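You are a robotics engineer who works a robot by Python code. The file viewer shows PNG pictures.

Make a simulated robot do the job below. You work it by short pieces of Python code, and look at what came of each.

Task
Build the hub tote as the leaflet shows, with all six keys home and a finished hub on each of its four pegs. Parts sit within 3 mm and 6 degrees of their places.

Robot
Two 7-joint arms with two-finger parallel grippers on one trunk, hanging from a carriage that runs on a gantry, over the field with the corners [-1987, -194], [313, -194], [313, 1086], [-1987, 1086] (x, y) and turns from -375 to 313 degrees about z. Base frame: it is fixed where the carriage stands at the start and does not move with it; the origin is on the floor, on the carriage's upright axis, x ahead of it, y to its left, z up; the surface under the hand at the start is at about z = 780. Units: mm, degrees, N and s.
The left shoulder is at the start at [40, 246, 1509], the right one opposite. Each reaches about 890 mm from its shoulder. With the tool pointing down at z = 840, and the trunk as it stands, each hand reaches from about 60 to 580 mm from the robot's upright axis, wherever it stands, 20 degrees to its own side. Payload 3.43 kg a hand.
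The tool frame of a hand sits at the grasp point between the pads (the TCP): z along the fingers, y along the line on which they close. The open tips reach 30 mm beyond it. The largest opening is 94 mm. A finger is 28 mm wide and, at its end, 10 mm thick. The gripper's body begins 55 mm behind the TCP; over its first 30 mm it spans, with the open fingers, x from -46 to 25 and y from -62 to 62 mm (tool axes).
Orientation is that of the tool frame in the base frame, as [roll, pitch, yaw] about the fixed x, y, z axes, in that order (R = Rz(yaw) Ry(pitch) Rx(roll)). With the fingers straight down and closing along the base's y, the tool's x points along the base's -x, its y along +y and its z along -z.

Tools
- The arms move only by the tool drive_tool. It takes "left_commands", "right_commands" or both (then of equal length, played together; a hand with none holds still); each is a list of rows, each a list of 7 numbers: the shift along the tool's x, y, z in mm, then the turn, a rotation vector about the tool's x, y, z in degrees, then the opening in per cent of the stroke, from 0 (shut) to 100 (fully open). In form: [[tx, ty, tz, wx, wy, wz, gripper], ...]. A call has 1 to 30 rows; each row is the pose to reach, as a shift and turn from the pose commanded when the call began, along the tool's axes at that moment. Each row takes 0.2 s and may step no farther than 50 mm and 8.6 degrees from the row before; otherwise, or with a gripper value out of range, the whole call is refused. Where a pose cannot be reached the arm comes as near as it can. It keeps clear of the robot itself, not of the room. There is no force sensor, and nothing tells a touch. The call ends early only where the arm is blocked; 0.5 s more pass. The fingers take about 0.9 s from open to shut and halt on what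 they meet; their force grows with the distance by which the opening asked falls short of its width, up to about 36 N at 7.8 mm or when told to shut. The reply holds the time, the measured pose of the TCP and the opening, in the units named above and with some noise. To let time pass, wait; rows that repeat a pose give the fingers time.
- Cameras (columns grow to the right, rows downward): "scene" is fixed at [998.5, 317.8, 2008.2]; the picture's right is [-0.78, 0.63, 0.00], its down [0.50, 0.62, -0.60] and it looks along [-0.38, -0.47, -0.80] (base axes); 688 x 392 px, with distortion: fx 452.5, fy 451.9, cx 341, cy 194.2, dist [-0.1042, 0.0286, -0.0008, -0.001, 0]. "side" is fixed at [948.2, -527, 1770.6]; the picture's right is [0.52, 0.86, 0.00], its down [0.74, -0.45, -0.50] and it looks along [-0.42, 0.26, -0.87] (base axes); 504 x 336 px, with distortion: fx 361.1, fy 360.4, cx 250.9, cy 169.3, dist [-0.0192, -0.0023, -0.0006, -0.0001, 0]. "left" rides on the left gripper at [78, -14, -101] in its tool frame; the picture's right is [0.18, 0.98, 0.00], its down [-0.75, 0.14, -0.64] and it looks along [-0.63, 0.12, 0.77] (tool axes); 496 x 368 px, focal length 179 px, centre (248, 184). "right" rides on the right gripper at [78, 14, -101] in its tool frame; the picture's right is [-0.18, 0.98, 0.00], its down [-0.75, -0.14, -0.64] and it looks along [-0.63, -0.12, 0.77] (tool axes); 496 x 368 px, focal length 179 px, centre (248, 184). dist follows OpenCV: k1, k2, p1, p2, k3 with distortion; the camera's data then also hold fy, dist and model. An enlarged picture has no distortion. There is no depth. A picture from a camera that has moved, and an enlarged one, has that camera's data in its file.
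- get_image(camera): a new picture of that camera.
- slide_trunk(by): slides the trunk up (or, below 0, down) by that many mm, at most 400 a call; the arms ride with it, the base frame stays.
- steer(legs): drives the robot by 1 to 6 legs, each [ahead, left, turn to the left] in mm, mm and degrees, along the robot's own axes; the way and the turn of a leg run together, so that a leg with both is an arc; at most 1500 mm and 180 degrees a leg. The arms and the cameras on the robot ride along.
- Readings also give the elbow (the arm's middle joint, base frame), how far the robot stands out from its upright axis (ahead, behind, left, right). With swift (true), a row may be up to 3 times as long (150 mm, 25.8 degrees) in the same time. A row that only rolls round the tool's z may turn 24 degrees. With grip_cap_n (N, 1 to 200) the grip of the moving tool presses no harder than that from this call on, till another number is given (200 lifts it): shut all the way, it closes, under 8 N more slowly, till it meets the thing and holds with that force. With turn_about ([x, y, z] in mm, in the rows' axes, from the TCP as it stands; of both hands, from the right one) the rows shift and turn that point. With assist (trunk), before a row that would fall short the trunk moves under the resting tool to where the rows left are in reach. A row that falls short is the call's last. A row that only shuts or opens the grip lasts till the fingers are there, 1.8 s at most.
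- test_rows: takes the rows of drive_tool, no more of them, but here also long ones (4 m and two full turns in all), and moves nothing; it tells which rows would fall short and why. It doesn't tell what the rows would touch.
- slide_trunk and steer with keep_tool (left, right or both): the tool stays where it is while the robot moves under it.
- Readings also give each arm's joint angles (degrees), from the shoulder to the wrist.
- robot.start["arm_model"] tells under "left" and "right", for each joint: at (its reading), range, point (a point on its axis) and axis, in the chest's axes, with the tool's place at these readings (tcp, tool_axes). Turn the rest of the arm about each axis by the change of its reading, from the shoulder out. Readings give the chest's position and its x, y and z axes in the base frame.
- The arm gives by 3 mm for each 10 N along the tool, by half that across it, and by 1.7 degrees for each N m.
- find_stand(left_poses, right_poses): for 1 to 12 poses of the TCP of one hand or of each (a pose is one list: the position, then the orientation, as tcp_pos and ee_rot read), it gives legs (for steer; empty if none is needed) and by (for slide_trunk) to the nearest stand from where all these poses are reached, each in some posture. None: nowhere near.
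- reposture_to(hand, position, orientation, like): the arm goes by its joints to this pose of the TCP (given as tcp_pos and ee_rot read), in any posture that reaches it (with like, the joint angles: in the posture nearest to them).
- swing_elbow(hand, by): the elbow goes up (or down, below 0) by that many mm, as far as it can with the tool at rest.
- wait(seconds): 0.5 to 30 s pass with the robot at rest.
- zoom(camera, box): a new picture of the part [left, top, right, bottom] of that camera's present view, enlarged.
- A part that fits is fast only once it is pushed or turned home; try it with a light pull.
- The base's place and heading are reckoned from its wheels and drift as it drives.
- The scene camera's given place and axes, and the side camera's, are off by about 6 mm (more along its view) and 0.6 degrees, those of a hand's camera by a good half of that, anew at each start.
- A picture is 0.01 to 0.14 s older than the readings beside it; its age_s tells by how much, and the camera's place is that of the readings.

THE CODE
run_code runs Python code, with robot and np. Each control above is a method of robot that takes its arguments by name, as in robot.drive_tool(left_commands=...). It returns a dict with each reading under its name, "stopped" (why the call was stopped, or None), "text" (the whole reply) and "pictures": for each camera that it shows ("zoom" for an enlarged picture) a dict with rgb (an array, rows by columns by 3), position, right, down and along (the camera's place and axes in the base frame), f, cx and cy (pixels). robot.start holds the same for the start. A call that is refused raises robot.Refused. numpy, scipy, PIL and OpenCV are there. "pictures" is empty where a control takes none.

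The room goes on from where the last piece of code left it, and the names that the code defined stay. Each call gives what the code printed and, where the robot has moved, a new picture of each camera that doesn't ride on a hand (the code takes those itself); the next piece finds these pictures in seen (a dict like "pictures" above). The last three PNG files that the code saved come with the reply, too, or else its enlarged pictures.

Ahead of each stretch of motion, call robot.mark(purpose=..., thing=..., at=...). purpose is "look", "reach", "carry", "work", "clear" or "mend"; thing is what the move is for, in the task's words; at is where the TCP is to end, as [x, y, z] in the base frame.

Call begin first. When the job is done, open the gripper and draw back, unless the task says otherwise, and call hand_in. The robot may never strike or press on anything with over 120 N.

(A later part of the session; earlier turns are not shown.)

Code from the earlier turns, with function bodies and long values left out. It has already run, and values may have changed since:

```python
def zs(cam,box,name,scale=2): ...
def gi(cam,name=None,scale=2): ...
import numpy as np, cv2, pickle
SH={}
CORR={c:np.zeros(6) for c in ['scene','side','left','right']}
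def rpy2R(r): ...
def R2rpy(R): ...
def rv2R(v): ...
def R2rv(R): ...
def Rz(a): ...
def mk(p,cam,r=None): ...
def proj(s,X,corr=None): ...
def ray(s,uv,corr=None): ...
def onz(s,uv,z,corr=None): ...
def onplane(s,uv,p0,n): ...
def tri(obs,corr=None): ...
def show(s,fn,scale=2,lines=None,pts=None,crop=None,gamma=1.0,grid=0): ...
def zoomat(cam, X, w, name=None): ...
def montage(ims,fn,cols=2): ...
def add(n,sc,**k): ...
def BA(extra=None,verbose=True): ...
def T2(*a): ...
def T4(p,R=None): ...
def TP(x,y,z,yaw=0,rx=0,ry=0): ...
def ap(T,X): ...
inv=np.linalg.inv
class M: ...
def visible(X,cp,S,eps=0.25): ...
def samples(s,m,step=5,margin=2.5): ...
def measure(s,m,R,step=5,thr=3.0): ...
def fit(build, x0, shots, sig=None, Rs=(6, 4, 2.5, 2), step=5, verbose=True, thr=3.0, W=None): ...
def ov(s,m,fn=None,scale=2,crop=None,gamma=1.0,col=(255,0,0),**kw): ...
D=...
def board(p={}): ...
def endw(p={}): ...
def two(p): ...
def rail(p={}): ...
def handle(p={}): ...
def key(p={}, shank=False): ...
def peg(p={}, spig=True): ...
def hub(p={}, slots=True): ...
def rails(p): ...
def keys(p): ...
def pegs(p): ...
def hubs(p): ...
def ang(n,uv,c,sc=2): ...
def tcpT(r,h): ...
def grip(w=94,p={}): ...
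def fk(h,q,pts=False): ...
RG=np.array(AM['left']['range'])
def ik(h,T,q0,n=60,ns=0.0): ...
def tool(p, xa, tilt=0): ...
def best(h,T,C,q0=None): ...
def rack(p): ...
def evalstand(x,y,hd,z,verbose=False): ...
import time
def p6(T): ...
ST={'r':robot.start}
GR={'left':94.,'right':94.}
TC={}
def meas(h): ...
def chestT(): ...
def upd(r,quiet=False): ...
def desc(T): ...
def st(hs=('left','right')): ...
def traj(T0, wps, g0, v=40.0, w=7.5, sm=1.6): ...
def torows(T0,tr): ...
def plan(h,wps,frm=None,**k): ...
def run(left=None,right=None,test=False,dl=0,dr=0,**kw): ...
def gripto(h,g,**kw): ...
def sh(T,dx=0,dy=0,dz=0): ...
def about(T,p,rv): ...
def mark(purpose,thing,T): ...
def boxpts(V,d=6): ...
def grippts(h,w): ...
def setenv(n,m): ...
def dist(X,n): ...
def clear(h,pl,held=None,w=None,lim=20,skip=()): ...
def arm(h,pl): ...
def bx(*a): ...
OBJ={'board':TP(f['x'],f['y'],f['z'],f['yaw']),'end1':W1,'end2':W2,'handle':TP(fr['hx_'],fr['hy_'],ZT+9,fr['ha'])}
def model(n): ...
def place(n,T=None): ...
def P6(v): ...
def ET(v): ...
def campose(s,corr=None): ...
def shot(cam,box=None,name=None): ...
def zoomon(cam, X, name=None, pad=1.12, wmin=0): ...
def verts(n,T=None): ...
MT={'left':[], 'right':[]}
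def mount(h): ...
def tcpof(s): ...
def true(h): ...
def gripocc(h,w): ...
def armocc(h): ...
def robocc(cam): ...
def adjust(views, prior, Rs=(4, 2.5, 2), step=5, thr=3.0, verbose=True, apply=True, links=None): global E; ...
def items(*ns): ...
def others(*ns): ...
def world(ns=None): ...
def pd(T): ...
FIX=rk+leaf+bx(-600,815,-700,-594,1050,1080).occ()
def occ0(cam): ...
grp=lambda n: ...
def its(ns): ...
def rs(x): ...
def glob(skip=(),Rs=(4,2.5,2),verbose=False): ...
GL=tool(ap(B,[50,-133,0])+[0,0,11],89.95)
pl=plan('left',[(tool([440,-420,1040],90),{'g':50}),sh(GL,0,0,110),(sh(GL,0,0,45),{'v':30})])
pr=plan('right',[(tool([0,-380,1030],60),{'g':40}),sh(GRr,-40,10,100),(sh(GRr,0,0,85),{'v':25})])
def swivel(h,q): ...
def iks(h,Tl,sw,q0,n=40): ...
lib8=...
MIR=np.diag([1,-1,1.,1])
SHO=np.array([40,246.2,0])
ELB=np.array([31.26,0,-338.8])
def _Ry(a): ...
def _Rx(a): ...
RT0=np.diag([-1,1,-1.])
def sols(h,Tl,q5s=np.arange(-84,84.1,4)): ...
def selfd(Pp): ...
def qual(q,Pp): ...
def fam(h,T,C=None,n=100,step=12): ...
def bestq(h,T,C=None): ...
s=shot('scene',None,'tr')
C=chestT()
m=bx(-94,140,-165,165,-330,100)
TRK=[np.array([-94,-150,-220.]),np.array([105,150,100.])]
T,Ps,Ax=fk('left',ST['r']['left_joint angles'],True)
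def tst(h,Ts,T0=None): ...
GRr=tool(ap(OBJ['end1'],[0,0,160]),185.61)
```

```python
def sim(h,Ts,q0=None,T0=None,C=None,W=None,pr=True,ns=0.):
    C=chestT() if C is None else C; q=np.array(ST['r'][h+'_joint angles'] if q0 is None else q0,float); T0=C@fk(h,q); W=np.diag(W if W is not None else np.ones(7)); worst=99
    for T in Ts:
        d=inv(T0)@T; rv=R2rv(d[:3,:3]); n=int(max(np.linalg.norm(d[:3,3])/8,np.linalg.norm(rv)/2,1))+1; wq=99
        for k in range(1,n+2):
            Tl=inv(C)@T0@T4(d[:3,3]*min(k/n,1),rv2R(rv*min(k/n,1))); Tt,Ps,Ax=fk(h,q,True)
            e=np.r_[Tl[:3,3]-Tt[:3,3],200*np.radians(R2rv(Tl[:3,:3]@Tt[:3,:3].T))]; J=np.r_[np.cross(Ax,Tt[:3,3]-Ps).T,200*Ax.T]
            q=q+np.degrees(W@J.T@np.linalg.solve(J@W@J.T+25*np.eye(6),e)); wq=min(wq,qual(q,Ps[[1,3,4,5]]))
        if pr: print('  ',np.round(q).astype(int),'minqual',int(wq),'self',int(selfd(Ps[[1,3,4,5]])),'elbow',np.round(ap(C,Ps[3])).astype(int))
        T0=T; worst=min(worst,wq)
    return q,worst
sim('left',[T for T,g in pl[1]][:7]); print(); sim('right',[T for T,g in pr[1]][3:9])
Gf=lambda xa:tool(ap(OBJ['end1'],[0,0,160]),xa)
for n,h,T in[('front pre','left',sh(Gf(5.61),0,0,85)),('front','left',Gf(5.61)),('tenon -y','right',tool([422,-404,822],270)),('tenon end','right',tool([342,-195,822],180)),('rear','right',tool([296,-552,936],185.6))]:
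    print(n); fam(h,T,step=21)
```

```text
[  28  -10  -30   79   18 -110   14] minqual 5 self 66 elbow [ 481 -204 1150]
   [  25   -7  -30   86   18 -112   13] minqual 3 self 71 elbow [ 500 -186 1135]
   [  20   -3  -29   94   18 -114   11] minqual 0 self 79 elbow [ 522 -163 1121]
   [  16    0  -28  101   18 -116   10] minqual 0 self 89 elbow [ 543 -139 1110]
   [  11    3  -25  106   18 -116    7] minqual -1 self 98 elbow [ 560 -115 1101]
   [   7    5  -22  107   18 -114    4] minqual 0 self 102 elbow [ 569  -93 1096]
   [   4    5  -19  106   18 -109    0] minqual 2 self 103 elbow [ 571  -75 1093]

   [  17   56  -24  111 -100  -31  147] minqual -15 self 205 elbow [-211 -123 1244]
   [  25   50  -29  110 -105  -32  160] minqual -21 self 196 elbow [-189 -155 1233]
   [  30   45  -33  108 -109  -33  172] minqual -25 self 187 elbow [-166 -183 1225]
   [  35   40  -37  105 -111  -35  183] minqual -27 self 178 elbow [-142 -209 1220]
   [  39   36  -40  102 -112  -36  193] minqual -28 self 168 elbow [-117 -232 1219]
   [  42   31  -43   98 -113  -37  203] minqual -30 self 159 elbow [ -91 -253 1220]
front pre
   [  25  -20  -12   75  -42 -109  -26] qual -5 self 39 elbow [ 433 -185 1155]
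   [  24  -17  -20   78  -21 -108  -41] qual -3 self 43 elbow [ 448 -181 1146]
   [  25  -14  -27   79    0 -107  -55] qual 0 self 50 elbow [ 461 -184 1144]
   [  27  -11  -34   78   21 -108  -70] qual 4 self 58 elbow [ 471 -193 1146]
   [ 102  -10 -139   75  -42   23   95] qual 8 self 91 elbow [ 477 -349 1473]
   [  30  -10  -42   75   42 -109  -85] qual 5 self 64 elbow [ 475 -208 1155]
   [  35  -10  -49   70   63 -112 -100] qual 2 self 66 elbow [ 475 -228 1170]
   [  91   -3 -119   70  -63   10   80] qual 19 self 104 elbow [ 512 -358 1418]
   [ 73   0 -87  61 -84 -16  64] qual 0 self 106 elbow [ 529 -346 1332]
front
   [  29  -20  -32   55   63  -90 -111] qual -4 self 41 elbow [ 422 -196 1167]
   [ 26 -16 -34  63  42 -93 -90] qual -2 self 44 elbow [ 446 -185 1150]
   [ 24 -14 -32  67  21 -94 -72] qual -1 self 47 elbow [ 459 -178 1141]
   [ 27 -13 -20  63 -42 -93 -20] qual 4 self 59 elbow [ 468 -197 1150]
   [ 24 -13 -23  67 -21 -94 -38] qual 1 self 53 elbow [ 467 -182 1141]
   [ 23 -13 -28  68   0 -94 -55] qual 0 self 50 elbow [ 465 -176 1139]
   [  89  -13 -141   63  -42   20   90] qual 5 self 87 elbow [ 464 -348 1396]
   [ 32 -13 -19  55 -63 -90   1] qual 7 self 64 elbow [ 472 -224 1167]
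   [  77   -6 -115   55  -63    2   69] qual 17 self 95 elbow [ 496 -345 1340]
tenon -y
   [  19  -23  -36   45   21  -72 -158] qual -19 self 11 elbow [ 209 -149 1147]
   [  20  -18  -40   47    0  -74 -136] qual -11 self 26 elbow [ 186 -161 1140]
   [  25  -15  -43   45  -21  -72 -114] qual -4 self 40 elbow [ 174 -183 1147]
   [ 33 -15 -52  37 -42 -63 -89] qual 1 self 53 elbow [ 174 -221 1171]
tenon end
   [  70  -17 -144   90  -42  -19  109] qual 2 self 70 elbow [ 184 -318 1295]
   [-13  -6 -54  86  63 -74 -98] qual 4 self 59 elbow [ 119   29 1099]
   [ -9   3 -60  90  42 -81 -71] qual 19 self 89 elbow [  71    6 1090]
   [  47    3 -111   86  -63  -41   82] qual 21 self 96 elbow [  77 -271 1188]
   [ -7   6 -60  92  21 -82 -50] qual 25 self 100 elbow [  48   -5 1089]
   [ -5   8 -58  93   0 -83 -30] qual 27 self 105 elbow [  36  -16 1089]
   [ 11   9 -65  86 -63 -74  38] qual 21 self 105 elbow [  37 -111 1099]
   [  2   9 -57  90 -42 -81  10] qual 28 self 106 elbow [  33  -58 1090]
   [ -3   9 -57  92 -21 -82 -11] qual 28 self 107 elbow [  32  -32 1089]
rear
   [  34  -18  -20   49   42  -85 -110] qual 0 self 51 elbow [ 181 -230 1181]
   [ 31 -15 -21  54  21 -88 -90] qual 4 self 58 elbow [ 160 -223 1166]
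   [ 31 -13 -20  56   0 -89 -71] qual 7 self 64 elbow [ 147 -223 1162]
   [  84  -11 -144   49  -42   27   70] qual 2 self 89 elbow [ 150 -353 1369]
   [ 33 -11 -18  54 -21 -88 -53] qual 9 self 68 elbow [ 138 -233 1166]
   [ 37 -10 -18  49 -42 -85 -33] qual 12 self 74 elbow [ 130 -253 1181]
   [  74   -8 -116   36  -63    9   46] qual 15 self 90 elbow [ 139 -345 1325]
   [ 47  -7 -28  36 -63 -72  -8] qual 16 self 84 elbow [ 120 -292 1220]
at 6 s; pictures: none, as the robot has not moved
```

```python
def qual(q,Pp):
    mg=np.minimum(q-RG[:,0],RG[:,1]-q); mg[3]=min(q[3]-18,144-q[3]); mg[5]=min(q[5]+110,110-q[5]); return min(mg.min(),(selfd(Pp)-50)/2)
def roomq(Pp,C):
    X=ap(C,Pp[1:3]); return min((x[1]+(690 if x[2]>1160 else 594)-60)/2 for x in X)
def bq(h,T,C):
    S=sols(h,inv(C)@T,np.arange(-72,73,12.)); return max([min(qual(*s),roomq(s[1],C)) for s in S]+[-50])
cx,cy=475,-245
GP={'rear':('right',[[tool([296,-552,936],185.6),tool([296,-552,936],5.6)]]),
 'w2p':('right',[[tool([635,cy,930],a) for a in(90,270)]]),
 'Lk':('left',[[tool([812,-197,835],0,23)],[tool([625,cy-50,840],0,23)],[tool([625,cy+50,840],0,23)]]),
 'Rk':('right',[[tool([768,-382,835],180,23)],[tool([768,-336,835],180,23)],[tool([325,cy-50,840],180,23)],[tool([325,cy+50,840],180,23)]]),
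 'hub':('right',[[tool([15,-600,860],56.5,25)],[tool([118,-580,860],90,25)],[tool([525,cy+50,890],180)],[tool([435,cy-50,890],0,25)],[tool([425,cy+50,1080],0)]]),
 'rail':('right',[[tool([27,-287,815],a) for a in(84,264)],[tool([cx,cy+96,862],a) for a in(0,180)],[tool([cx,cy+96,950],a) for a in(0,180)],[tool([296,-255,815],a) for a in(98,278)]]),
 'han':('right',[[tool([137,y,810],a) for a in(90,270) for y in(-128,-400)],[tool([50,cy,965],a) for a in(0,180)],[tool([335,cy,965],a) for a in(0,180)]]),
 'khq':('right',[[tool([325,cy,1020],180,10)]]),'kh':('left',[[tool([625,cy,1020],0,10)]])}
t=time.time()
for hd in(-25,-35,-45,-60):
  for y in(-90,-40,10):
    o={}
    for n,(h,PP) in GP.items():
        v=[(int(min(max(bq(h,T,TP(310,y,z,hd)) for T in alt) for alt in PP)),z) for z in(1370,1430,1490,1550)]; o[n]=max(v)
    print(hd,y,' '.join(f'{n}:{a}@{z}' for n,(a,z) in o.items()))
print(time.time()-t)
```

```text
-25 -90 rear:24@1550 w2p:24@1550 Lk:21@1370 Rk:28@1430 hub:11@1550 rail:27@1550 han:24@1550 khq:16@1550 kh:24@1550
-25 -40 rear:25@1550 w2p:26@1550 Lk:10@1370 Rk:27@1430 hub:14@1550 rail:30@1550 han:25@1550 khq:13@1550 kh:24@1370
-25 10 rear:31@1550 w2p:28@1550 Lk:-50@1550 Rk:27@1430 hub:12@1550 rail:23@1550 han:25@1550 khq:12@1550 kh:16@1370
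-35 -90 rear:20@1550 w2p:17@1490 Lk:24@1370 Rk:17@1430 hub:7@1550 rail:26@1550 han:29@1550 khq:16@1550 kh:24@1550
-35 -40 rear:26@1550 w2p:24@1490 Lk:24@1370 Rk:19@1430 hub:16@1550 rail:29@1550 han:28@1550 khq:14@1550 kh:24@1550
-35 10 rear:31@1550 w2p:24@1550 Lk:15@1370 Rk:19@1430 hub:17@1550 rail:29@1550 han:28@1550 khq:14@1550 kh:24@1550
-45 -90 rear:21@1550 w2p:11@1430 Lk:27@1430 Rk:11@1370 hub:12@1550 rail:20@1550 han:27@1550 khq:17@1550 kh:24@1550
-45 -40 rear:26@1490 w2p:13@1370 Lk:24@1430 Rk:14@1370 hub:16@1550 rail:26@1550 han:25@1550 khq:17@1550 kh:24@1550
-45 10 rear:31@1490 w2p:18@1430 Lk:24@1370 Rk:16@1370 hub:17@1550 rail:28@1550 han:26@1550 khq:18@1550 kh:24@1550
-60 -90 rear:26@1550 w2p:-7@1490 Lk:35@1490 Rk:-50@1550 hub:3@1550 rail:16@1490 han:23@1550 khq:21@1550 kh:30@1550
-60 -40 rear:30@1550 w2p:0@1430 Lk:35@1430 Rk:-50@1550 hub:10@1370 rail:16@1490 han:23@1550 khq:23@1550 kh:28@1550
-60 10 rear:35@1550 w2p:4@1430 Lk:35@1430 Rk:-50@1550 hub:12@1430 rail:18@1550 han:25@1550 khq:24@1550 kh:27@1550
3.400477886199951
at 6 s; pictures: none, as the robot has not moved
```

```python
B=OBJ['board']
GL=tool(ap(B,[-50,134,0])+[0,0,11],89.95); GL2=tool(ap(B,[50,134,0])+[0,0,11],89.95)
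print('a'); fam('left',sh(GL,0,0,60)); print('b'); fam('left',sh(GL2,0,0,60)); print('end'); fam('left',tool([626,-190,822],0))
# sweep of the board
def bpose(s): 
    u=min(1,s*2.5); u=u*u*(3-2*u); return TP(B[0,3]+(488-B[0,3])*u+4*s,B[1,3]+(-243-B[1,3])*u,B[2,3],-0.05-89.95*s)
mb=board(); 
for k in(1,-1): mb.box(-63,-37,k*150,k*155,-12,-2); mb.box(37,63,k*150,k*155,-12,-2); mb.box(-90,90,k*78,k*102,-33,-14)
BP=np.concatenate([boxpts(V,3) for V in mb.S])
for n in['leaflet','rail0','peg0','peg1','peg2','rack']: print(n,[round(dist(ap(bpose(s),BP),n)) for s in np.linspace(0,1,21)])
print([round(ap(bpose(s),[[x,y,0] for x in(90,-90) for y in(102,-102)])[:,1].max()) for s in np.linspace(0,1,21)])
zoomon('side',ap(B,[[50,160,0],[50,110,0]]),'dt'); zoomon('scene',ap(B,[[50,160,0],[50,110,0],[90,110,-30]]),'st')
L=[ap(B,[[35,110,0],[35,150,0],[65,150,0],[65,110,0]]),ap(B,[[37,155,-2],[63,155,-2],[63,155,-12],[37,155,-12],[37,155,-2]]),ap(B,[[90,78,-14],[90,78,-33],[90,102,-33],[90,102,-14]])]
montage([show('dt',None,1.8,lines=L),show('st',None,1.5,lines=L)],'a.png')
```

```text
a
   [-36 -10 -31 116  84 -65 -64] qual -6 self 36 elbow [ 473  152 1146]
   [  70   11 -140  120  -48  -42 -169] qual 2 self 127 elbow [ 600 -329 1292]
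   [-20  18 -29 116 -84 -85 116] qual 0 self 132 elbow [ 641   68 1112]
   [-22  20 -30 117 -72 -85 106] qual 12 self 136 elbow [ 651   78 1118]
   [-24  22 -31 119 -60 -84  95] qual 24 self 140 elbow [ 660   87 1124]
   [-16  22 -63 116  84 -85 -20] qual 0 self 123 elbow [ 650   59 1112]
   [-25  23 -32 120 -48 -84  85] qual 24 self 141 elbow [ 668   94 1129]
   [-18  24 -61 117  72 -85 -10] qual 12 self 121 elbow [ 661   67 1118]
   [-26  25 -34 121 -36 -84  76] qual 23 self 138 elbow [ 675   98 1134]
   [-20  25 -59 119  60 -84   1] qual 24 self 121 elbow [ 670   75 1124]
   [-27  26 -37 121 -24 -84  66] qual 22 self 134 elbow [ 680  101 1138]
   [-22  26 -56 120  48 -84  11] qual 24 self 122 elbow [ 678   82 1129]
   [-27  27 -39 121 -12 -84  57] qual 22 self 132 elbow [ 684  102 1140]
   [-23  27 -53 121  36 -84  20] qual 23 self 124 elbow [ 683   89 1134]
   [-27  27 -42 122   0 -84  48] qual 22 self 130 elbow [ 687  101 1141]
   [-25  28 -49 121  24 -84  30] qual 22 self 127 elbow [ 687   94 1138]
   [-26  28 -46 121  12 -84  39] qual 22 self 129 elbow [ 688   98 1140]
   [  40   32 -103  117  -72  -55  170] qual 1 self 141 elbow [ 708 -209 1192]
   [ 18  33 -76 116 -84 -65 160] qual 0 self 143 elbow [ 716 -118 1146]
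b
   [-42  -2 -16 123  60 -76 -49] qual 16 self 83 elbow [ 527  182 1156]
   [-43   3 -17 124  48 -77 -33] qual 20 self 100 elbow [ 558  190 1162]
   [-45   6 -16 125  36 -78 -20] qual 19 self 107 elbow [ 577  196 1167]
   [-46   8 -15 125  24 -78  -8] qual 18 self 112 elbow [ 590  199 1171]
   [-46  10 -13 125  12 -78   3] qual 18 self 116 elbow [ 600  200 1174]
   [-46  11 -11 126   0 -78  14] qual 18 self 120 elbow [ 608  199 1175]
   [-46  12  -8 125 -12 -78  25] qual 18 self 123 elbow [ 616  196 1174]
   [-45  14  -7 125 -24 -78  37] qual 18 self 126 elbow [ 624  190 1171]
   [-43  15  -6 125 -36 -78  49] qual 19 self 130 elbow [ 634  181 1167]
   [-40  17  -5 124 -48 -77  62] qual 20 self 135 elbow [ 647  168 1162]
   [-37  22  -8 123 -60 -76  78] qual 20 self 144 elbow [ 671  146 1156]
   [  69   38 -142  125  -36  -47  160] qual 5 self 157 elbow [ 749 -269 1305]
   [  48   52 -114  124  -48  -52  147] qual 20 self 159 elbow [ 803 -180 1263]
   [ 10  55 -68 123 -60 -59 131] qual 20 self 159 elbow [ 812  -64 1213]
end
   [ -24  -22   22  108   36  -74 -155] qual -13 self 22 elbow [ 436   82 1125]
   [ -28  -18   20  109   24  -76 -140] qual -10 self 29 elbow [ 455  102 1126]
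   [ -30  -15   19  109   12  -76 -127] qual -4 self 40 elbow [ 472  116 1127]
   [ -31  -12   19  109    0  -76 -114] qual 0 self 51 elbow [ 489  125 1127]
   [ -32   -9   19  109  -12  -76 -101] qual 7 self 65 elbow [ 506  131 1127]
   [-32  -5  19 109 -24 -76 -87] qual 15 self 81 elbow [ 528  134 1126]
   [-32  -1  18 108 -36 -74 -72] qual 22 self 98 elbow [ 555  134 1125]
   [-32   7  15 107 -48 -71 -54] qual 30 self 116 elbow [ 599  131 1127]
   [  64   54 -138  109  -24  -32   40] qual 9 self 201 elbow [ 818 -200 1313]
   [-11  56 -39 107 -48 -46   7] qual 35 self 203 elbow [ 821   -1 1220]
   [ 32  63 -95 108 -36 -37  25] qual 35 self 211 elbow [ 843 -108 1275]
leaflet [22, 19, 19, 21, 24, 28, 33, 37, 40, 44, 99, 99, 99, 99, 99, 99, 99, 99, 99, 99, 99]
rail0 [99, 99, 99, 44, 99, 99, 39, 35, 35, 31, 27, 24, 23, 22, 23, 25, 27, 31, 35, 32, 28]
peg0 [99, 99, 99, 99, 99, 99, 99, 99, 99, 99, 99, 99, 99, 99, 99, 99, 99, 99, 99, 99, 99]
peg1 [99, 99, 99, 99, 99, 99, 99, 99, 99, 99, 99, 99, 99, 59, 49, 42, 38, 37, 31, 21, 13]
peg2 [99, 99, 99, 99, 99, 99, 99, 99, 99, 57, 40, 34, 24, 16, 14, 18, 21, 26, 34, 37, 28]
rack [35, 99, 99, 99, 99, 99, 99, 99, 99, 99, 99, 99, 99, 99, 99, 99, 99, 99, 99, 99, 99]
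[-169, -161, -152, -142, -132, -123, -116, -110, -108, -107, -107, -108, -110, -113, -117, -121, -126, -132, -138, -145, -153]
at 6 s; pictures: none, as the robot has not moved
```

```python
def bpose(s): 
    u=min(1,s*2.5); u=u*u*(3-2*u); return TP(B[0,3]+(486-B[0,3])*u+5*s*s,B[1,3]+(-251-B[1,3])*u+8*s*s,B[2,3],-0.05-89.95*s)
TinB=inv(B)@GL
wl=[(tool([370,-430,1035],90,14),{'g':52}),tool([420,-290,930],90,10),sh(GL,0,0,75),(sh(GL,0,0,42),{'v':25})]
TL=[w[0] if isinstance(w,tuple) else w for w in wl]+[GL]+[bpose(s)@TinB for s in np.linspace(0,1,7)[1:]]
sim('left',TL); tst('left',TL)
wr=[(tool([20,-400,1030],135),{'g':40}),sh(GRr,-50,0,95),(sh(GRr,0,0,85),{'v':25})]
pl=plan('left',wl); pr=plan('right',wr); run(pl,pr,test=True)
clear('left',pl,lim=35); clear('right',pr,lim=35)
```

```text
[  12    7  -40  109   20 -103   19] minqual 1 self 105 elbow [ 577 -115 1102]
   [-11  20 -42 118  24 -89  20] minqual 7 self 121 elbow [ 645   20 1104]
   [-23  30 -52 124  28 -86  29] minqual 20 self 116 elbow [ 696   84 1138]
   [-26  25 -47 118  26 -81  25] minqual 21 self 135 elbow [ 673  102 1135]
   [-29  20 -42 110  22 -75  23] minqual 27 self 134 elbow [ 644  117 1131]
   [-36  22 -32 113   9 -72  14] minqual 30 self 141 elbow [ 663  146 1153]
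   [-42  24 -21 115  -6 -68   6] minqual 24 self 146 elbow [ 674  169 1173]
   [-42  24 -12 115 -23 -66   0] minqual 23 self 148 elbow [ 679  170 1177]
   [-40  25  -5 113 -38 -64  -6] minqual 23 self 152 elbow [ 689  154 1171]
   [-34  28  -3 110 -49 -62 -11] minqual 27 self 159 elbow [ 707  125 1163]
   [-28  32  -5 106 -57 -59 -18] minqual 27 self 166 elbow [ 727   89 1158]
every row is in reach
test 17 rows: every row is in reach
left 15 rows; near: {'finger-end1': (23.7, 2), 'finger-end2': (32.4, 0), 'body-sill': (32.5, 0), 'finger-board': (22.8, 14)}
right 17 rows; near: {'finger-end1': (15.0, 16)}
at 6 s; pictures: scene, side
```

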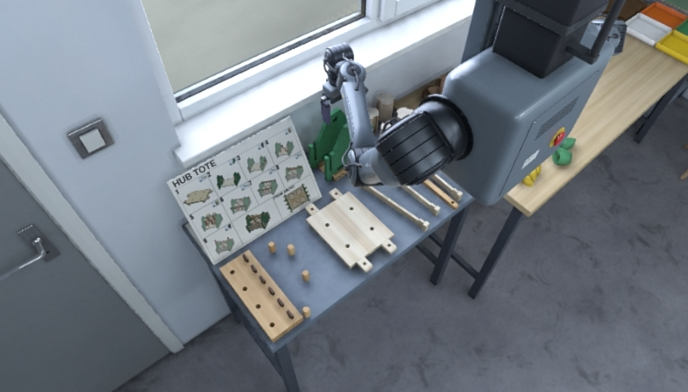

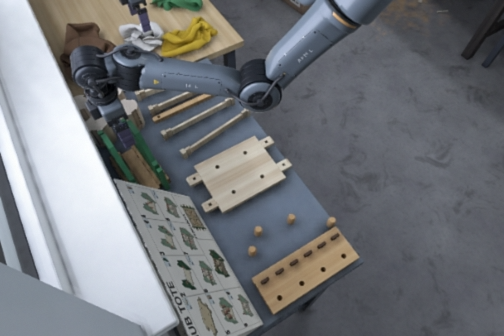

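```python
mark('reach','floor board and first end of the tote',GL)
r=run(pl,pr); st()
for h in TC: T=true(h); print(h,'true',desc(T),'err',T[:3,3]-TC[h][:3,3],MT[h][-1][1:])
shot('left',None,'l2'); shot('right',None,'r2')
montage([ov('l2',world(),None,1.8),ov('r2',world(),None,1.8)],'a.png')
```

```text
left p=[ 423.36 -136.6   861.5 ] xa=89.80 tilt=-0.10 side=-0.10 w 51.4 q [-26.8, 24.6, -46.9, 116.9, 26.1, -80.3, 24.5]
right p=[ 289.84 -493.39 1032.8 ] xa=-174.40 tilt=-0.20 side=-0.00 w 39.9 q [84.4, 7.8, -106.5, 74.5, -72.0, -0.9, 62.9]
t 9.5 chest [305.2, 14.0, 1430.3] base [305.0, 14.1, -89.0]
left true p=[ 422.29 -135.84  862.16] xa=89.80 tilt=0.06 side=-0.07 err [-0.25  1.47 -1.53] (array([  78.83,  -15.35, -101.74]), array([-0.16,  0.01, -0.  ]))
right true p=[ 289.35 -492.5  1031.02] xa=-174.39 tilt=-0.06 side=-0.05 err [0.77 0.56 1.18] (array([ 78.44,  15.19, -99.33]), array([-0.14, -0.01, -0.02]))
at 9 s; pictures: scene, side, a.png
```

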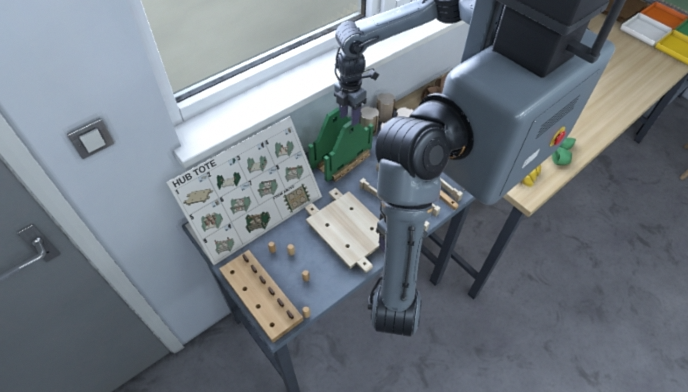

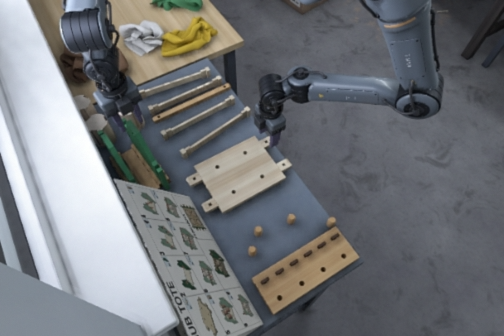

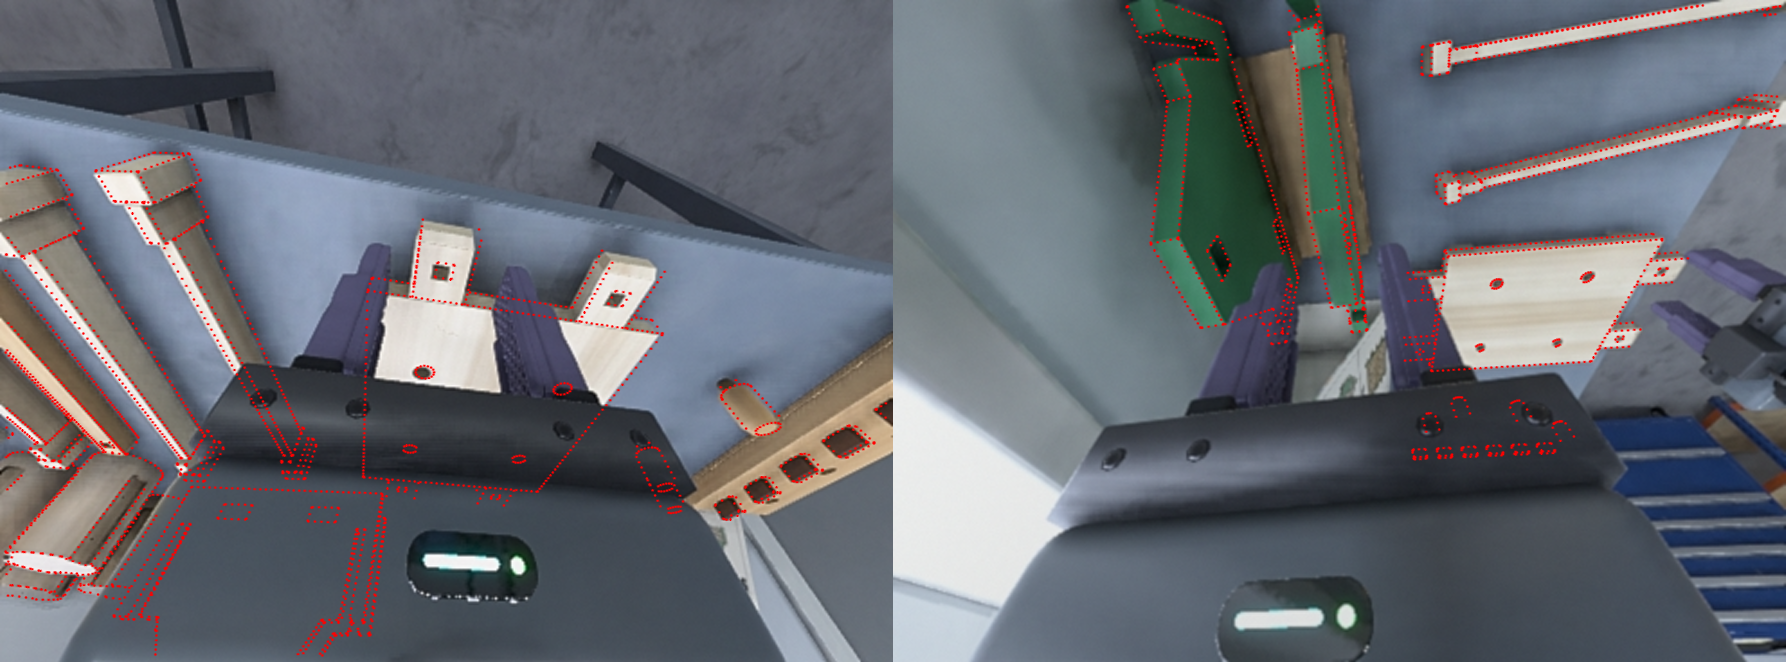

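```python
print(pl[0][:3,3],pr[0][:3,3]); print(MT)
zoomon('left',ap(B,[[-90,160,0],[90,160,0],[90,40,0],[-90,40,0]]),'l2a'); zoomon('right',np.r_[verts('end1'),verts('end2')],'r2a'); zoomon('right',verts('board'),'r2b')
def locate(h,shots,ns,sig=(3,3,3,.3,.3,.3),Rs=(8,5,3,2),extra=None,verbose=True):
    # true place of the hand from its camera, against things whose places are known
    nid=f'n{h[0]}'; occ=FIX+robocc(h)+others(*ns)
    if extra is not None: occ=occ+extra
    for s in shots: SH[s]['nid']=nid; SH[s]['nz']=np.zeros(6)
    o=adjust([(SH[s],items(*ns),occ) for s in shots],{nid:np.array(sig)},Rs=Rs,verbose=verbose)
    s=SH[shots[0]]; p,R=campose(s); T=T4(p,R)@inv(P6(CORR[h]))@inv(mount(h)); d=T@inv(tcpof(s))
    if verbose: print(h,'seen at',desc(T),'shift',T[:3,3]-tcpof(s)[:3,3],'turn',R2rv(d[:3,:3]))
    return T
TL_=locate('left',['l2a','l2'],['board','rail0','rail1','peg3']); TR_=locate('right',['r2a','r2b','r2'],['board','rail0','rail1','end1','end2'])
montage([ov('l2a',world(),None,1.8),ov('r2a',world(),None,1.8)],'a.png')
```

```text
[ 311.42 -520.96 1047.67] [-149.42 -295.76  977.78]
{'left': [(4.1, array([  78.96,  -12.79, -102.8 ]), array([-0.  , -0.01,  0.11])), (4.1, array([  78.96,  -12.79, -102.8 ]), array([-0.  , -0.01,  0.11])), (4.1, array([  78.96,  -12.79, -102.8 ]), array([-0.  , -0.01,  0.11])), (5.7, array([  78.48,  -13.6 , -102.3 ]), array([ 0.02,  0.  , -0.01])), (9.5, array([  78.83,  -15.35, -101.74]), array([-0.16,  0.01, -0.  ]))], 'right': [(4.1, array([  77.97,   12.77, -100.58]), array([ 0.06, -0.05, -0.19])), (4.1, array([  77.97,   12.77, -100.58]), array([ 0.06, -0.05, -0.19])), (4.1, array([  77.97,   12.77, -100.58]), array([ 0.06, -0.05, -0.19])), (5.7, array([  77.36,   13.49, -100.  ]), array([ 0.01, -0.08, -0.04])),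 (9.5, array([ 78.44,  15.19, -99.33]), array([-0.14, -0.01, -0.02]))]}
le/board:214:0.19 le/board:101:0.18 le/rail0:93:0.16 le/rail1:105:0.18
  nl [ 2.21 -0.51 -0.74  0.12  0.   -0.  ] +- [0.16 0.29 0.1  0.09 0.04 0.03]
left seen at p=[ 424.28 -134.41  862.23] xa=89.81 tilt=-0.06 side=-0.09 shift [1.99 1.44 0.07] turn [0.11 0.02 0.  ]
ri/board:71:0.28 ri/rail0:56:0.14 ri/rail1:69:0.19 ri/end1:228:0.33 ri/end2:233:0.20 ri/board:340:0.19 ri/rail0:35:0.29 ri/board:138:0.26 ri/rail0:142:0.16 ri/rail1:115:0.17 ri/end1:135:0.33 ri/end2:132:0.16
  nr [-1.54  0.55  0.97  0.08  0.07  0.11] +- [0.13 0.18 0.13 0.03 0.02 0.02]
right seen at p=[ 290.14 -493.96 1030.52] xa=-174.44 tilt=-0.12 side=0.09 shift [ 0.79 -1.46 -0.5 ] turn [ 0.13  0.07 -0.05]
at 9 s; pictures: a.png
```

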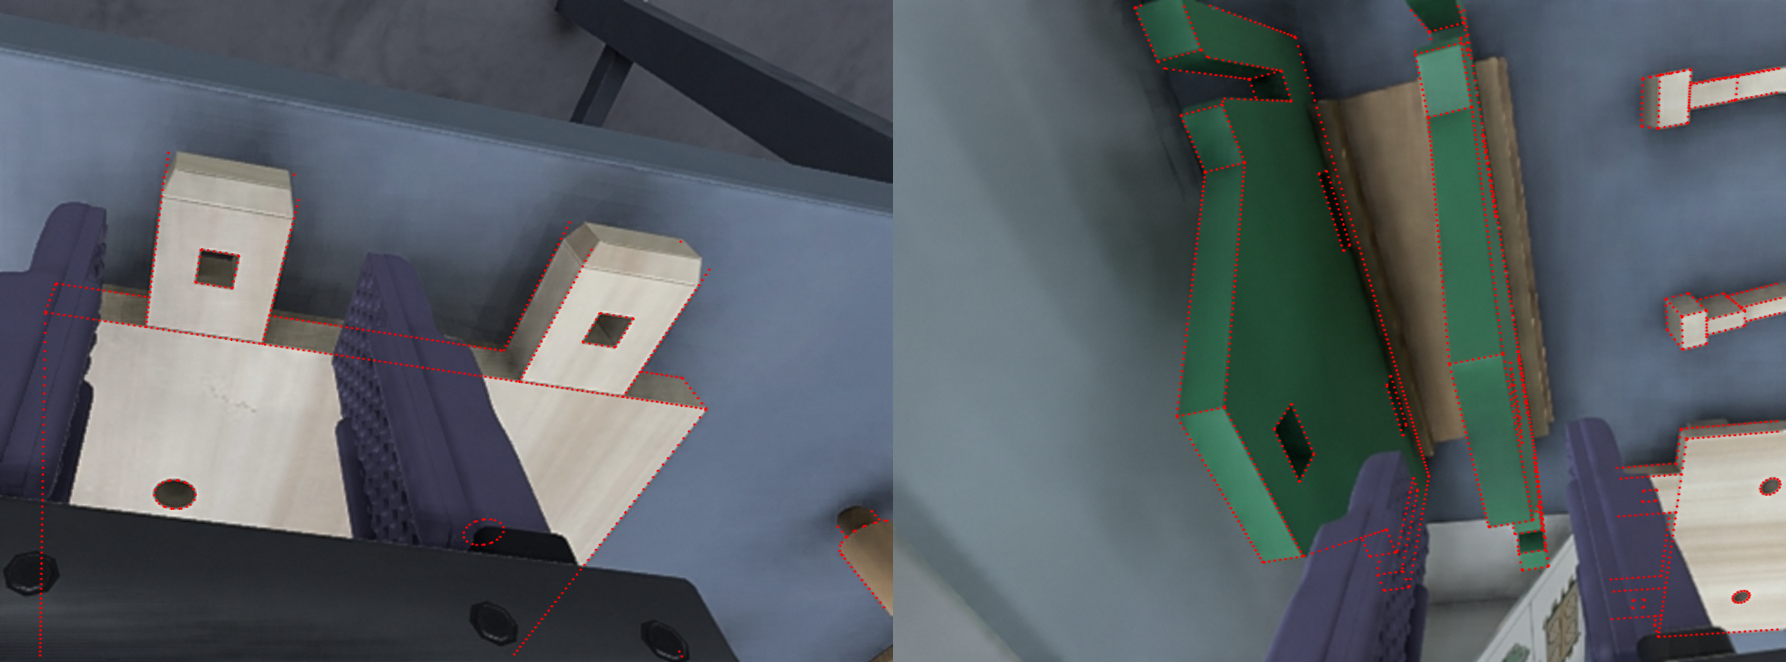

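```python
s=SH['l2a']
for uv,z in[((293,216),0),((163,197),0),((290,170),-2.5),((178,152),-2.5),((701,258),-2.5),((600,241),-2.5),((700,283),0)]: print(ap(inv(B),onz(s,np.array(uv)/1.8,B[2,3]+z)))
TC['left']=TL_; TC['right']=TR_
pl=plan('left',[(sh(GL,0,0,25),{'v':20}),(GL,{'v':15})]); pr=plan('right',[(sh(GRr,0,0,60),{'v':25}),(GRr,{'v':22})])
clear('left',pl); clear('right',pr)
mark('reach','floor board and first end of the tote',GL)
run(pl,pr)
r=upd(robot.drive_tool(left_commands=[[0,0,0,0,0,0,0]],right_commands=[[0,0,0,0,0,0,0]])); GR.update(left=0,right=0); st()
for h in TC: T=true(h); print(h,'true',desc(T))
shot('left',None,'l3'); shot('right',None,'r3')
montage([ov('l3',world(),None,1.8),ov('r3',world(),None,1.8)],'a.png')
```

```text
[-35.3  145.77   0.  ]
[-64.71 145.14   0.  ]
[-38.  155.1  -2.5]
[-62.75 154.77  -2.5 ]
[ 63.41 151.15  -2.5 ]
[ 37.5  151.08  -2.5 ]
[ 65.07 146.     0.  ]
left 5 rows; near: {'finger-board': (10.0, 4), 'finger-table': (14.1, 4)}
right 6 rows; near: {'finger-end1': (12.3, 0), 'body-end1': (13.0, 5)}
left p=[ 422.46 -141.    820.4 ] xa=89.90 tilt=0.00 side=-0.10 w 29.7 q [-28.5, 19.3, -41.5, 109.5, 22.0, -74.8, 22.2]
right p=[ 286.74 -493.39  945.6 ] xa=-174.41 tilt=0.30 side=-0.30 w 18.0 q [77.3, 4.6, -112.5, 65.5, -63.1, -2.2, 58.4]
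t 12.0 chest [307.2, 12.1, 1427.6] base [305.0, 14.1, -89.0]
left true p=[ 421.57 -140.95  821.38] xa=89.91 tilt=0.07 side=-0.10
right true p=[ 287.89 -491.34  943.96] xa=-174.46 tilt=0.28 side=-0.33
at 12 s; pictures: scene, side, a.png
```

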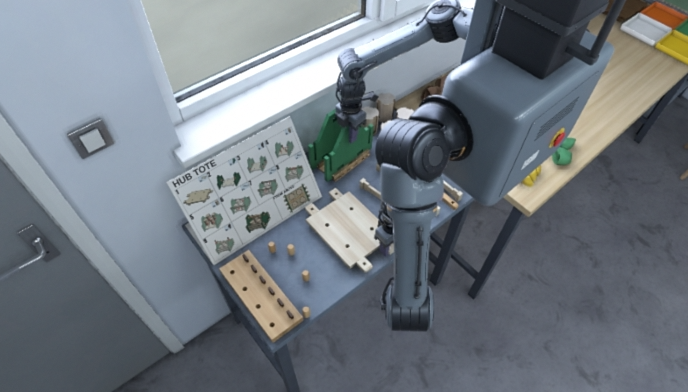

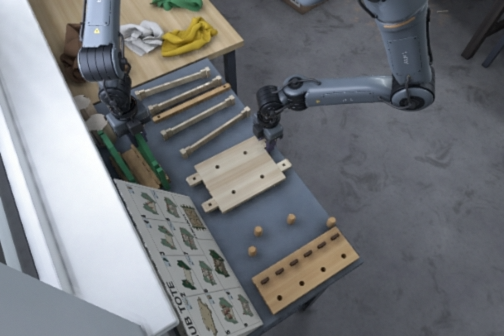

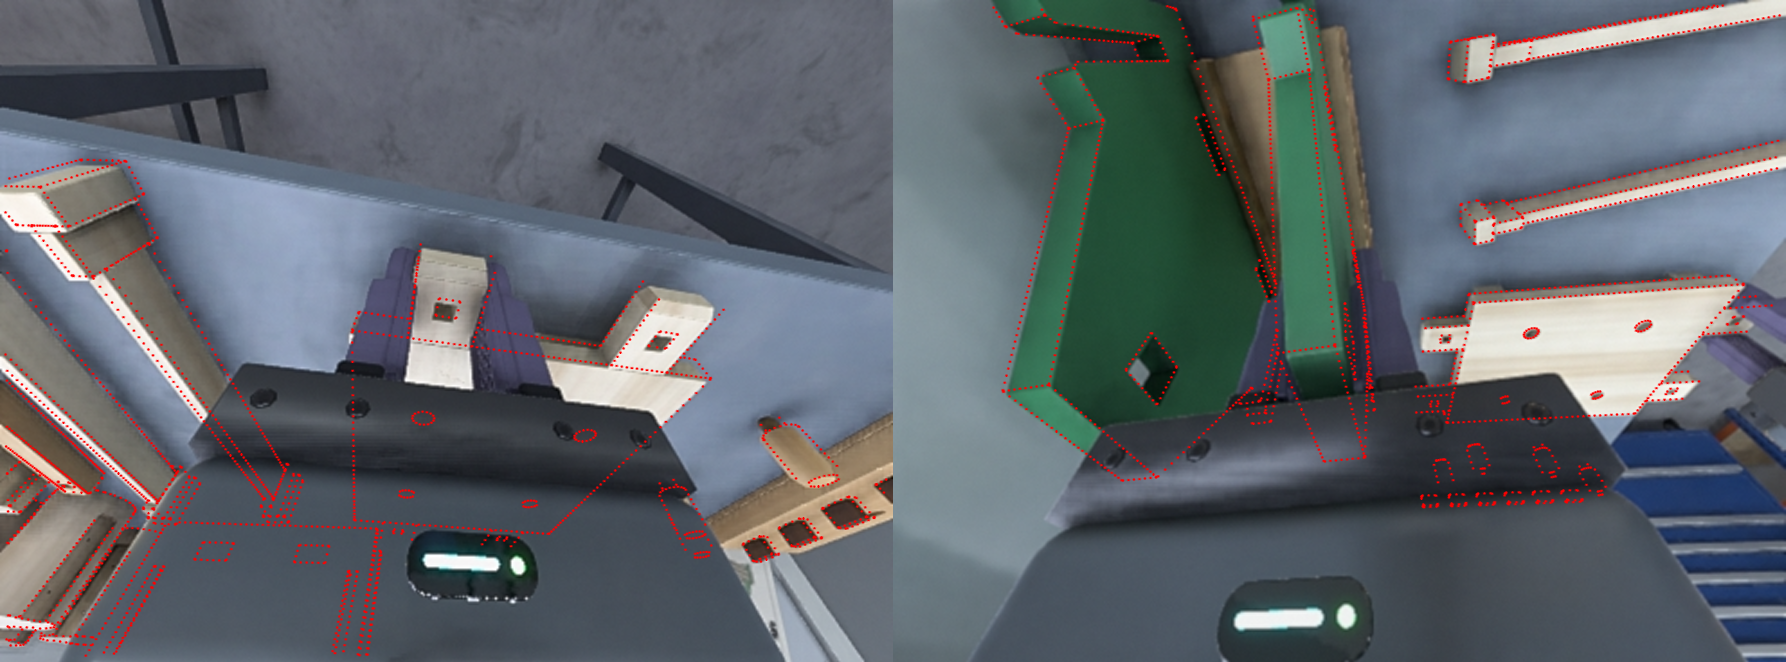

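```python
D.update(tl=42,tc=6.5)
def place(n,T=None):
    if T is not None: OBJ[n]=T
    m=model(n)
    if n=='board':
        for k in(1,-1): m.box(-63,-37,k*145,k*152,-12,-2); m.box(37,63,k*145,k*152,-12,-2); m.box(-90,90,k*78,k*102,-33,-14)
    setenv(n,m.tf(OBJ[n]))
def bpose(s): 
    u=min(1,s*2.5); u=u*u*(3-2*u); return TP(B[0,3]+(486-B[0,3])*u+8*s**3,B[1,3]+(-251-B[1,3])*u+8*s*s,B[2,3],-0.05-89.95*s)
pl=plan('left',[(sh(bpose(s)@TinB,0,0,0.7),{'v':22,'w':5}) for s in np.linspace(0,1,13)[1:]])
EinH=inv(GRr)@OBJ['end1']
pr=plan('right',[(sh(GRr,0,0,28),{'v':14}),(sh(GRr,0,15,58),{'v':25}),tool([295,-410,1003],205),tool([320,-290,1003],262),(tool([330,-243,992],270),{'v':25})])
clear('left',pl,w=30,skip=['board']); clear('right',pr,held=endw().tf(EinH),w=18,skip=['end1'],lim=30); run(pl,pr,test=True)
sim('right',[T for T,g in pr[1]][2::3])
```

```text
left 20 rows; near: {'finger-table': (14.2, 0)}
right 18 rows; near: {'body-end2': (20.0, 0), 'held-table': (9.4, 0), 'held-rack': (-11.6, 0), 'held-board': (27.0, 4), 'held-rail0': (19.4, 17)}
test 20 rows: every row is in reach
   [  80    6 -111   70  -66   -2   61] minqual 17 self 120 elbow [  61 -364 1359]
   [  83   10 -110   86  -68   -5   60] minqual 15 self 128 elbow [  38 -367 1378]
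   [  85   10 -113   97  -67   -8   49] minqual 15 self 127 elbow [  41 -368 1384]
   [  86    7 -115  104  -66  -10   37] minqual 17 self 123 elbow [  54 -369 1390]
   [  87    3 -117  110  -65  -12   25] minqual 18 self 116 elbow [  76 -369 1393]
   [  85   -1 -119  113  -65  -16   23] minqual 19 self 107 elbow [ 104 -366 1381]
at 12 s; pictures: scene, side
```

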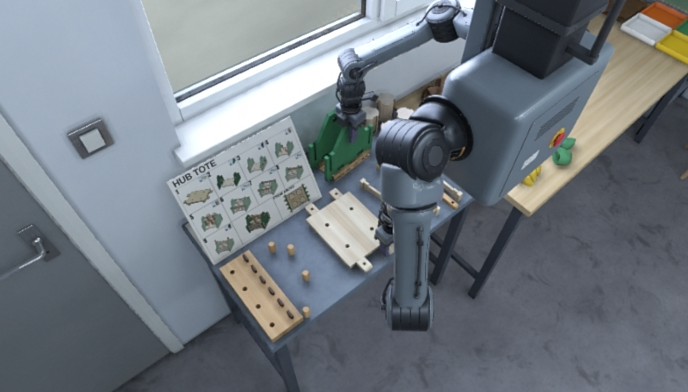

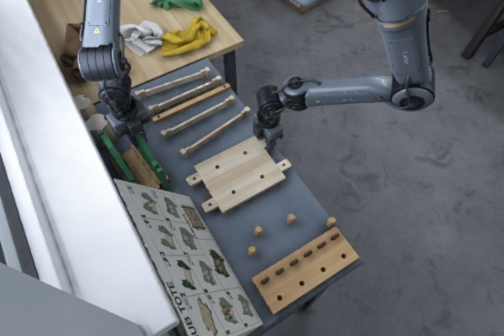

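```python
mark('carry','floor board (turned to give room for the ends and keys) and first end',pl[1][-1][0])
n=7; run((pl[0],pl[1][:n]),(pr[0],pr[1][:n])); st()
def look(n,T=None,cams=('scene','side'),sig=(5,5,1.5,.5,.5,3),Rs=(8,5,3,2),verbose=True,extra=None,keep=True):
    T=OBJ[n] if T is None else T; vs=[]
    for c in cams:
        s=zoomon(c,verts(n,T),f'{c}_{n}',pad=1.2); occ=FIX+robocc(c)+others(n)
        vs.append((s,{n:(model(n),T)},occ if extra is None else occ+extra))
    o=adjust(vs,{n:np.array(sig)},Rs=Rs,verbose=verbose); print(n,pd(o[n]))
    if keep: place(n,o[n])
    return o[n]
Bp=TC['left']@inv(TinB); print('expected',pd(Bp)); OBJ['end1']=TC['right']@EinH
look('board',sh(Bp,0,0,-0.7)); ov('side_board',world(),'a.png',2)
```

```text
left p=[ 507.27 -113.9   822.3 ] xa=59.90 tilt=-0.10 side=0.00 w 29.8 q [-41.1, 23.4, -21.7, 115.3, -5.5, -69.1, 5.4]
right p=[ 294.34 -412.49 1002.5 ] xa=-155.71 tilt=0.30 side=-0.20 w 18.0 q [83.8, 10.5, -110.8, 91.6, -68.0, -6.9, 57.8]
t 14.0 chest [307.2, 12.1, 1427.4] base [304.9, 14.1, -89.0]
expected [ 485.   -252.33  811.39] yaw=-30.33 up=[0. 0.]
sc/board:276:0.21 si/board:440:0.13
  board [1.08 1.71 0.74 0.43 0.11 0.38] +- [0.07 0.07 0.14 0.07 0.07 0.03]
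board [ 486.79 -251.4   811.43] yaw=-29.95 up=[-0.12 -0.42]
at 14 s; pictures: scene, side, a.png
```

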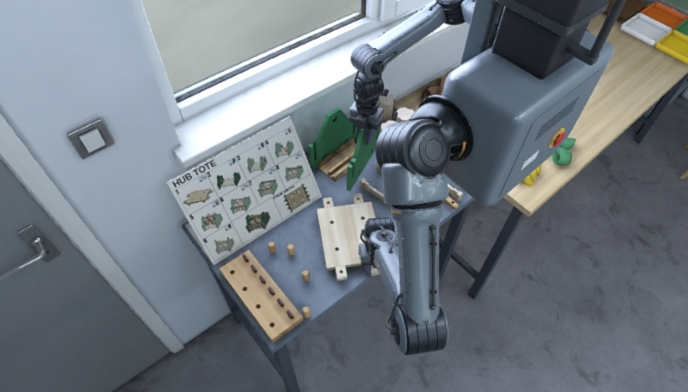

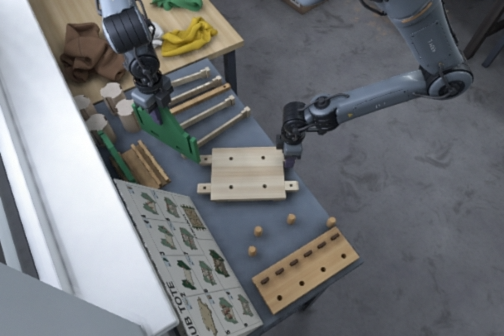

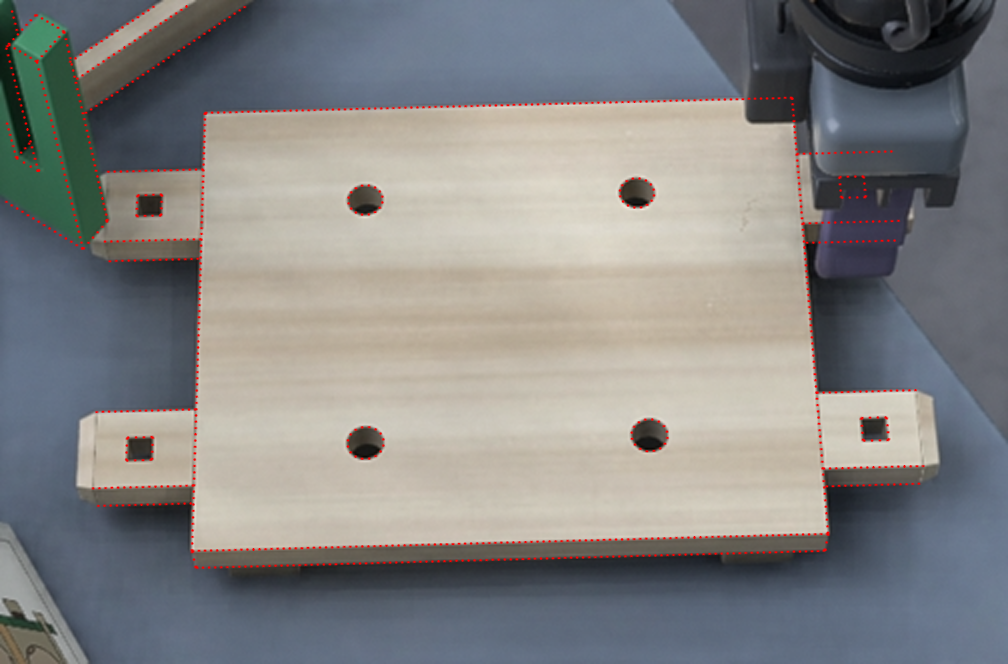

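```python
Bn=OBJ['board']; Bflat=TP(Bn[0,3],Bn[1,3],810.7,-29.95); TinB=inv(Bflat)@sh(TC['left'],0,0,-0.7)
pl=plan('left',[(sh(bpose(s)@TinB,0,0,0.7-1.7*max(0,(s-.8)/.2)),{'v':22,'w':5}) for s in np.linspace(0,1,13)[5:]])
pr=plan('right',[tool([320,-290,1003],262),(tool([330,-243,992],270),{'v':25})])
run(pl,pr); st()
OBJ['end1']=TC['right']@EinH
look('board',TP(494,-243,810.7,-90)); look('end1',sig=(4,4,3,1,1,1))
shot('right',None,'r4'); shot('left',None,'l4')
montage([ov('side_board',world(),None,1.8),ov('side_end1',world(),None,1.8),ov('r4',world(),None,1.8),ov('l4',world(),None,1.8)],'a.png')
```

```text
left p=[ 624.96 -193.51  822.  ] xa=-0.00 tilt=-0.30 side=0.00 w 29.8 q [-27.6, 31.8, -4.8, 105.6, -56.2, -59.5, -18.5]
right p=[ 328.76 -242.29  992.7 ] xa=-90.10 tilt=0.00 side=-0.40 w 18.0 q [84.5, -1.0, -119.0, 112.9, -64.6, -16.1, 22.9]
t 17.1 chest [306.0, 14.3, 1429.1] base [305.0, 14.1, -89.0]
sc/board:29:0.06 si/board:295:0.11
  board [ 1.67  1.47  0.76  0.2   0.12 -0.15] +- [0.1  0.19 0.36 0.16 0.17 0.06]
board [ 495.47 -244.67  811.46] yaw=-90.15 up=[-0.2  -0.12]
si/end1:358:0.13
  end1 [ 0.59  0.01 -0.34 -0.28  0.3  -0.02] +- [0.25 0.46 0.66 0.08 0.08 0.08]
end1 [ 329.99 -242.41  831.66] yaw=89.98 up=[-0.28  0.3 ]
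at 17 s; pictures: scene, side, a.png
```

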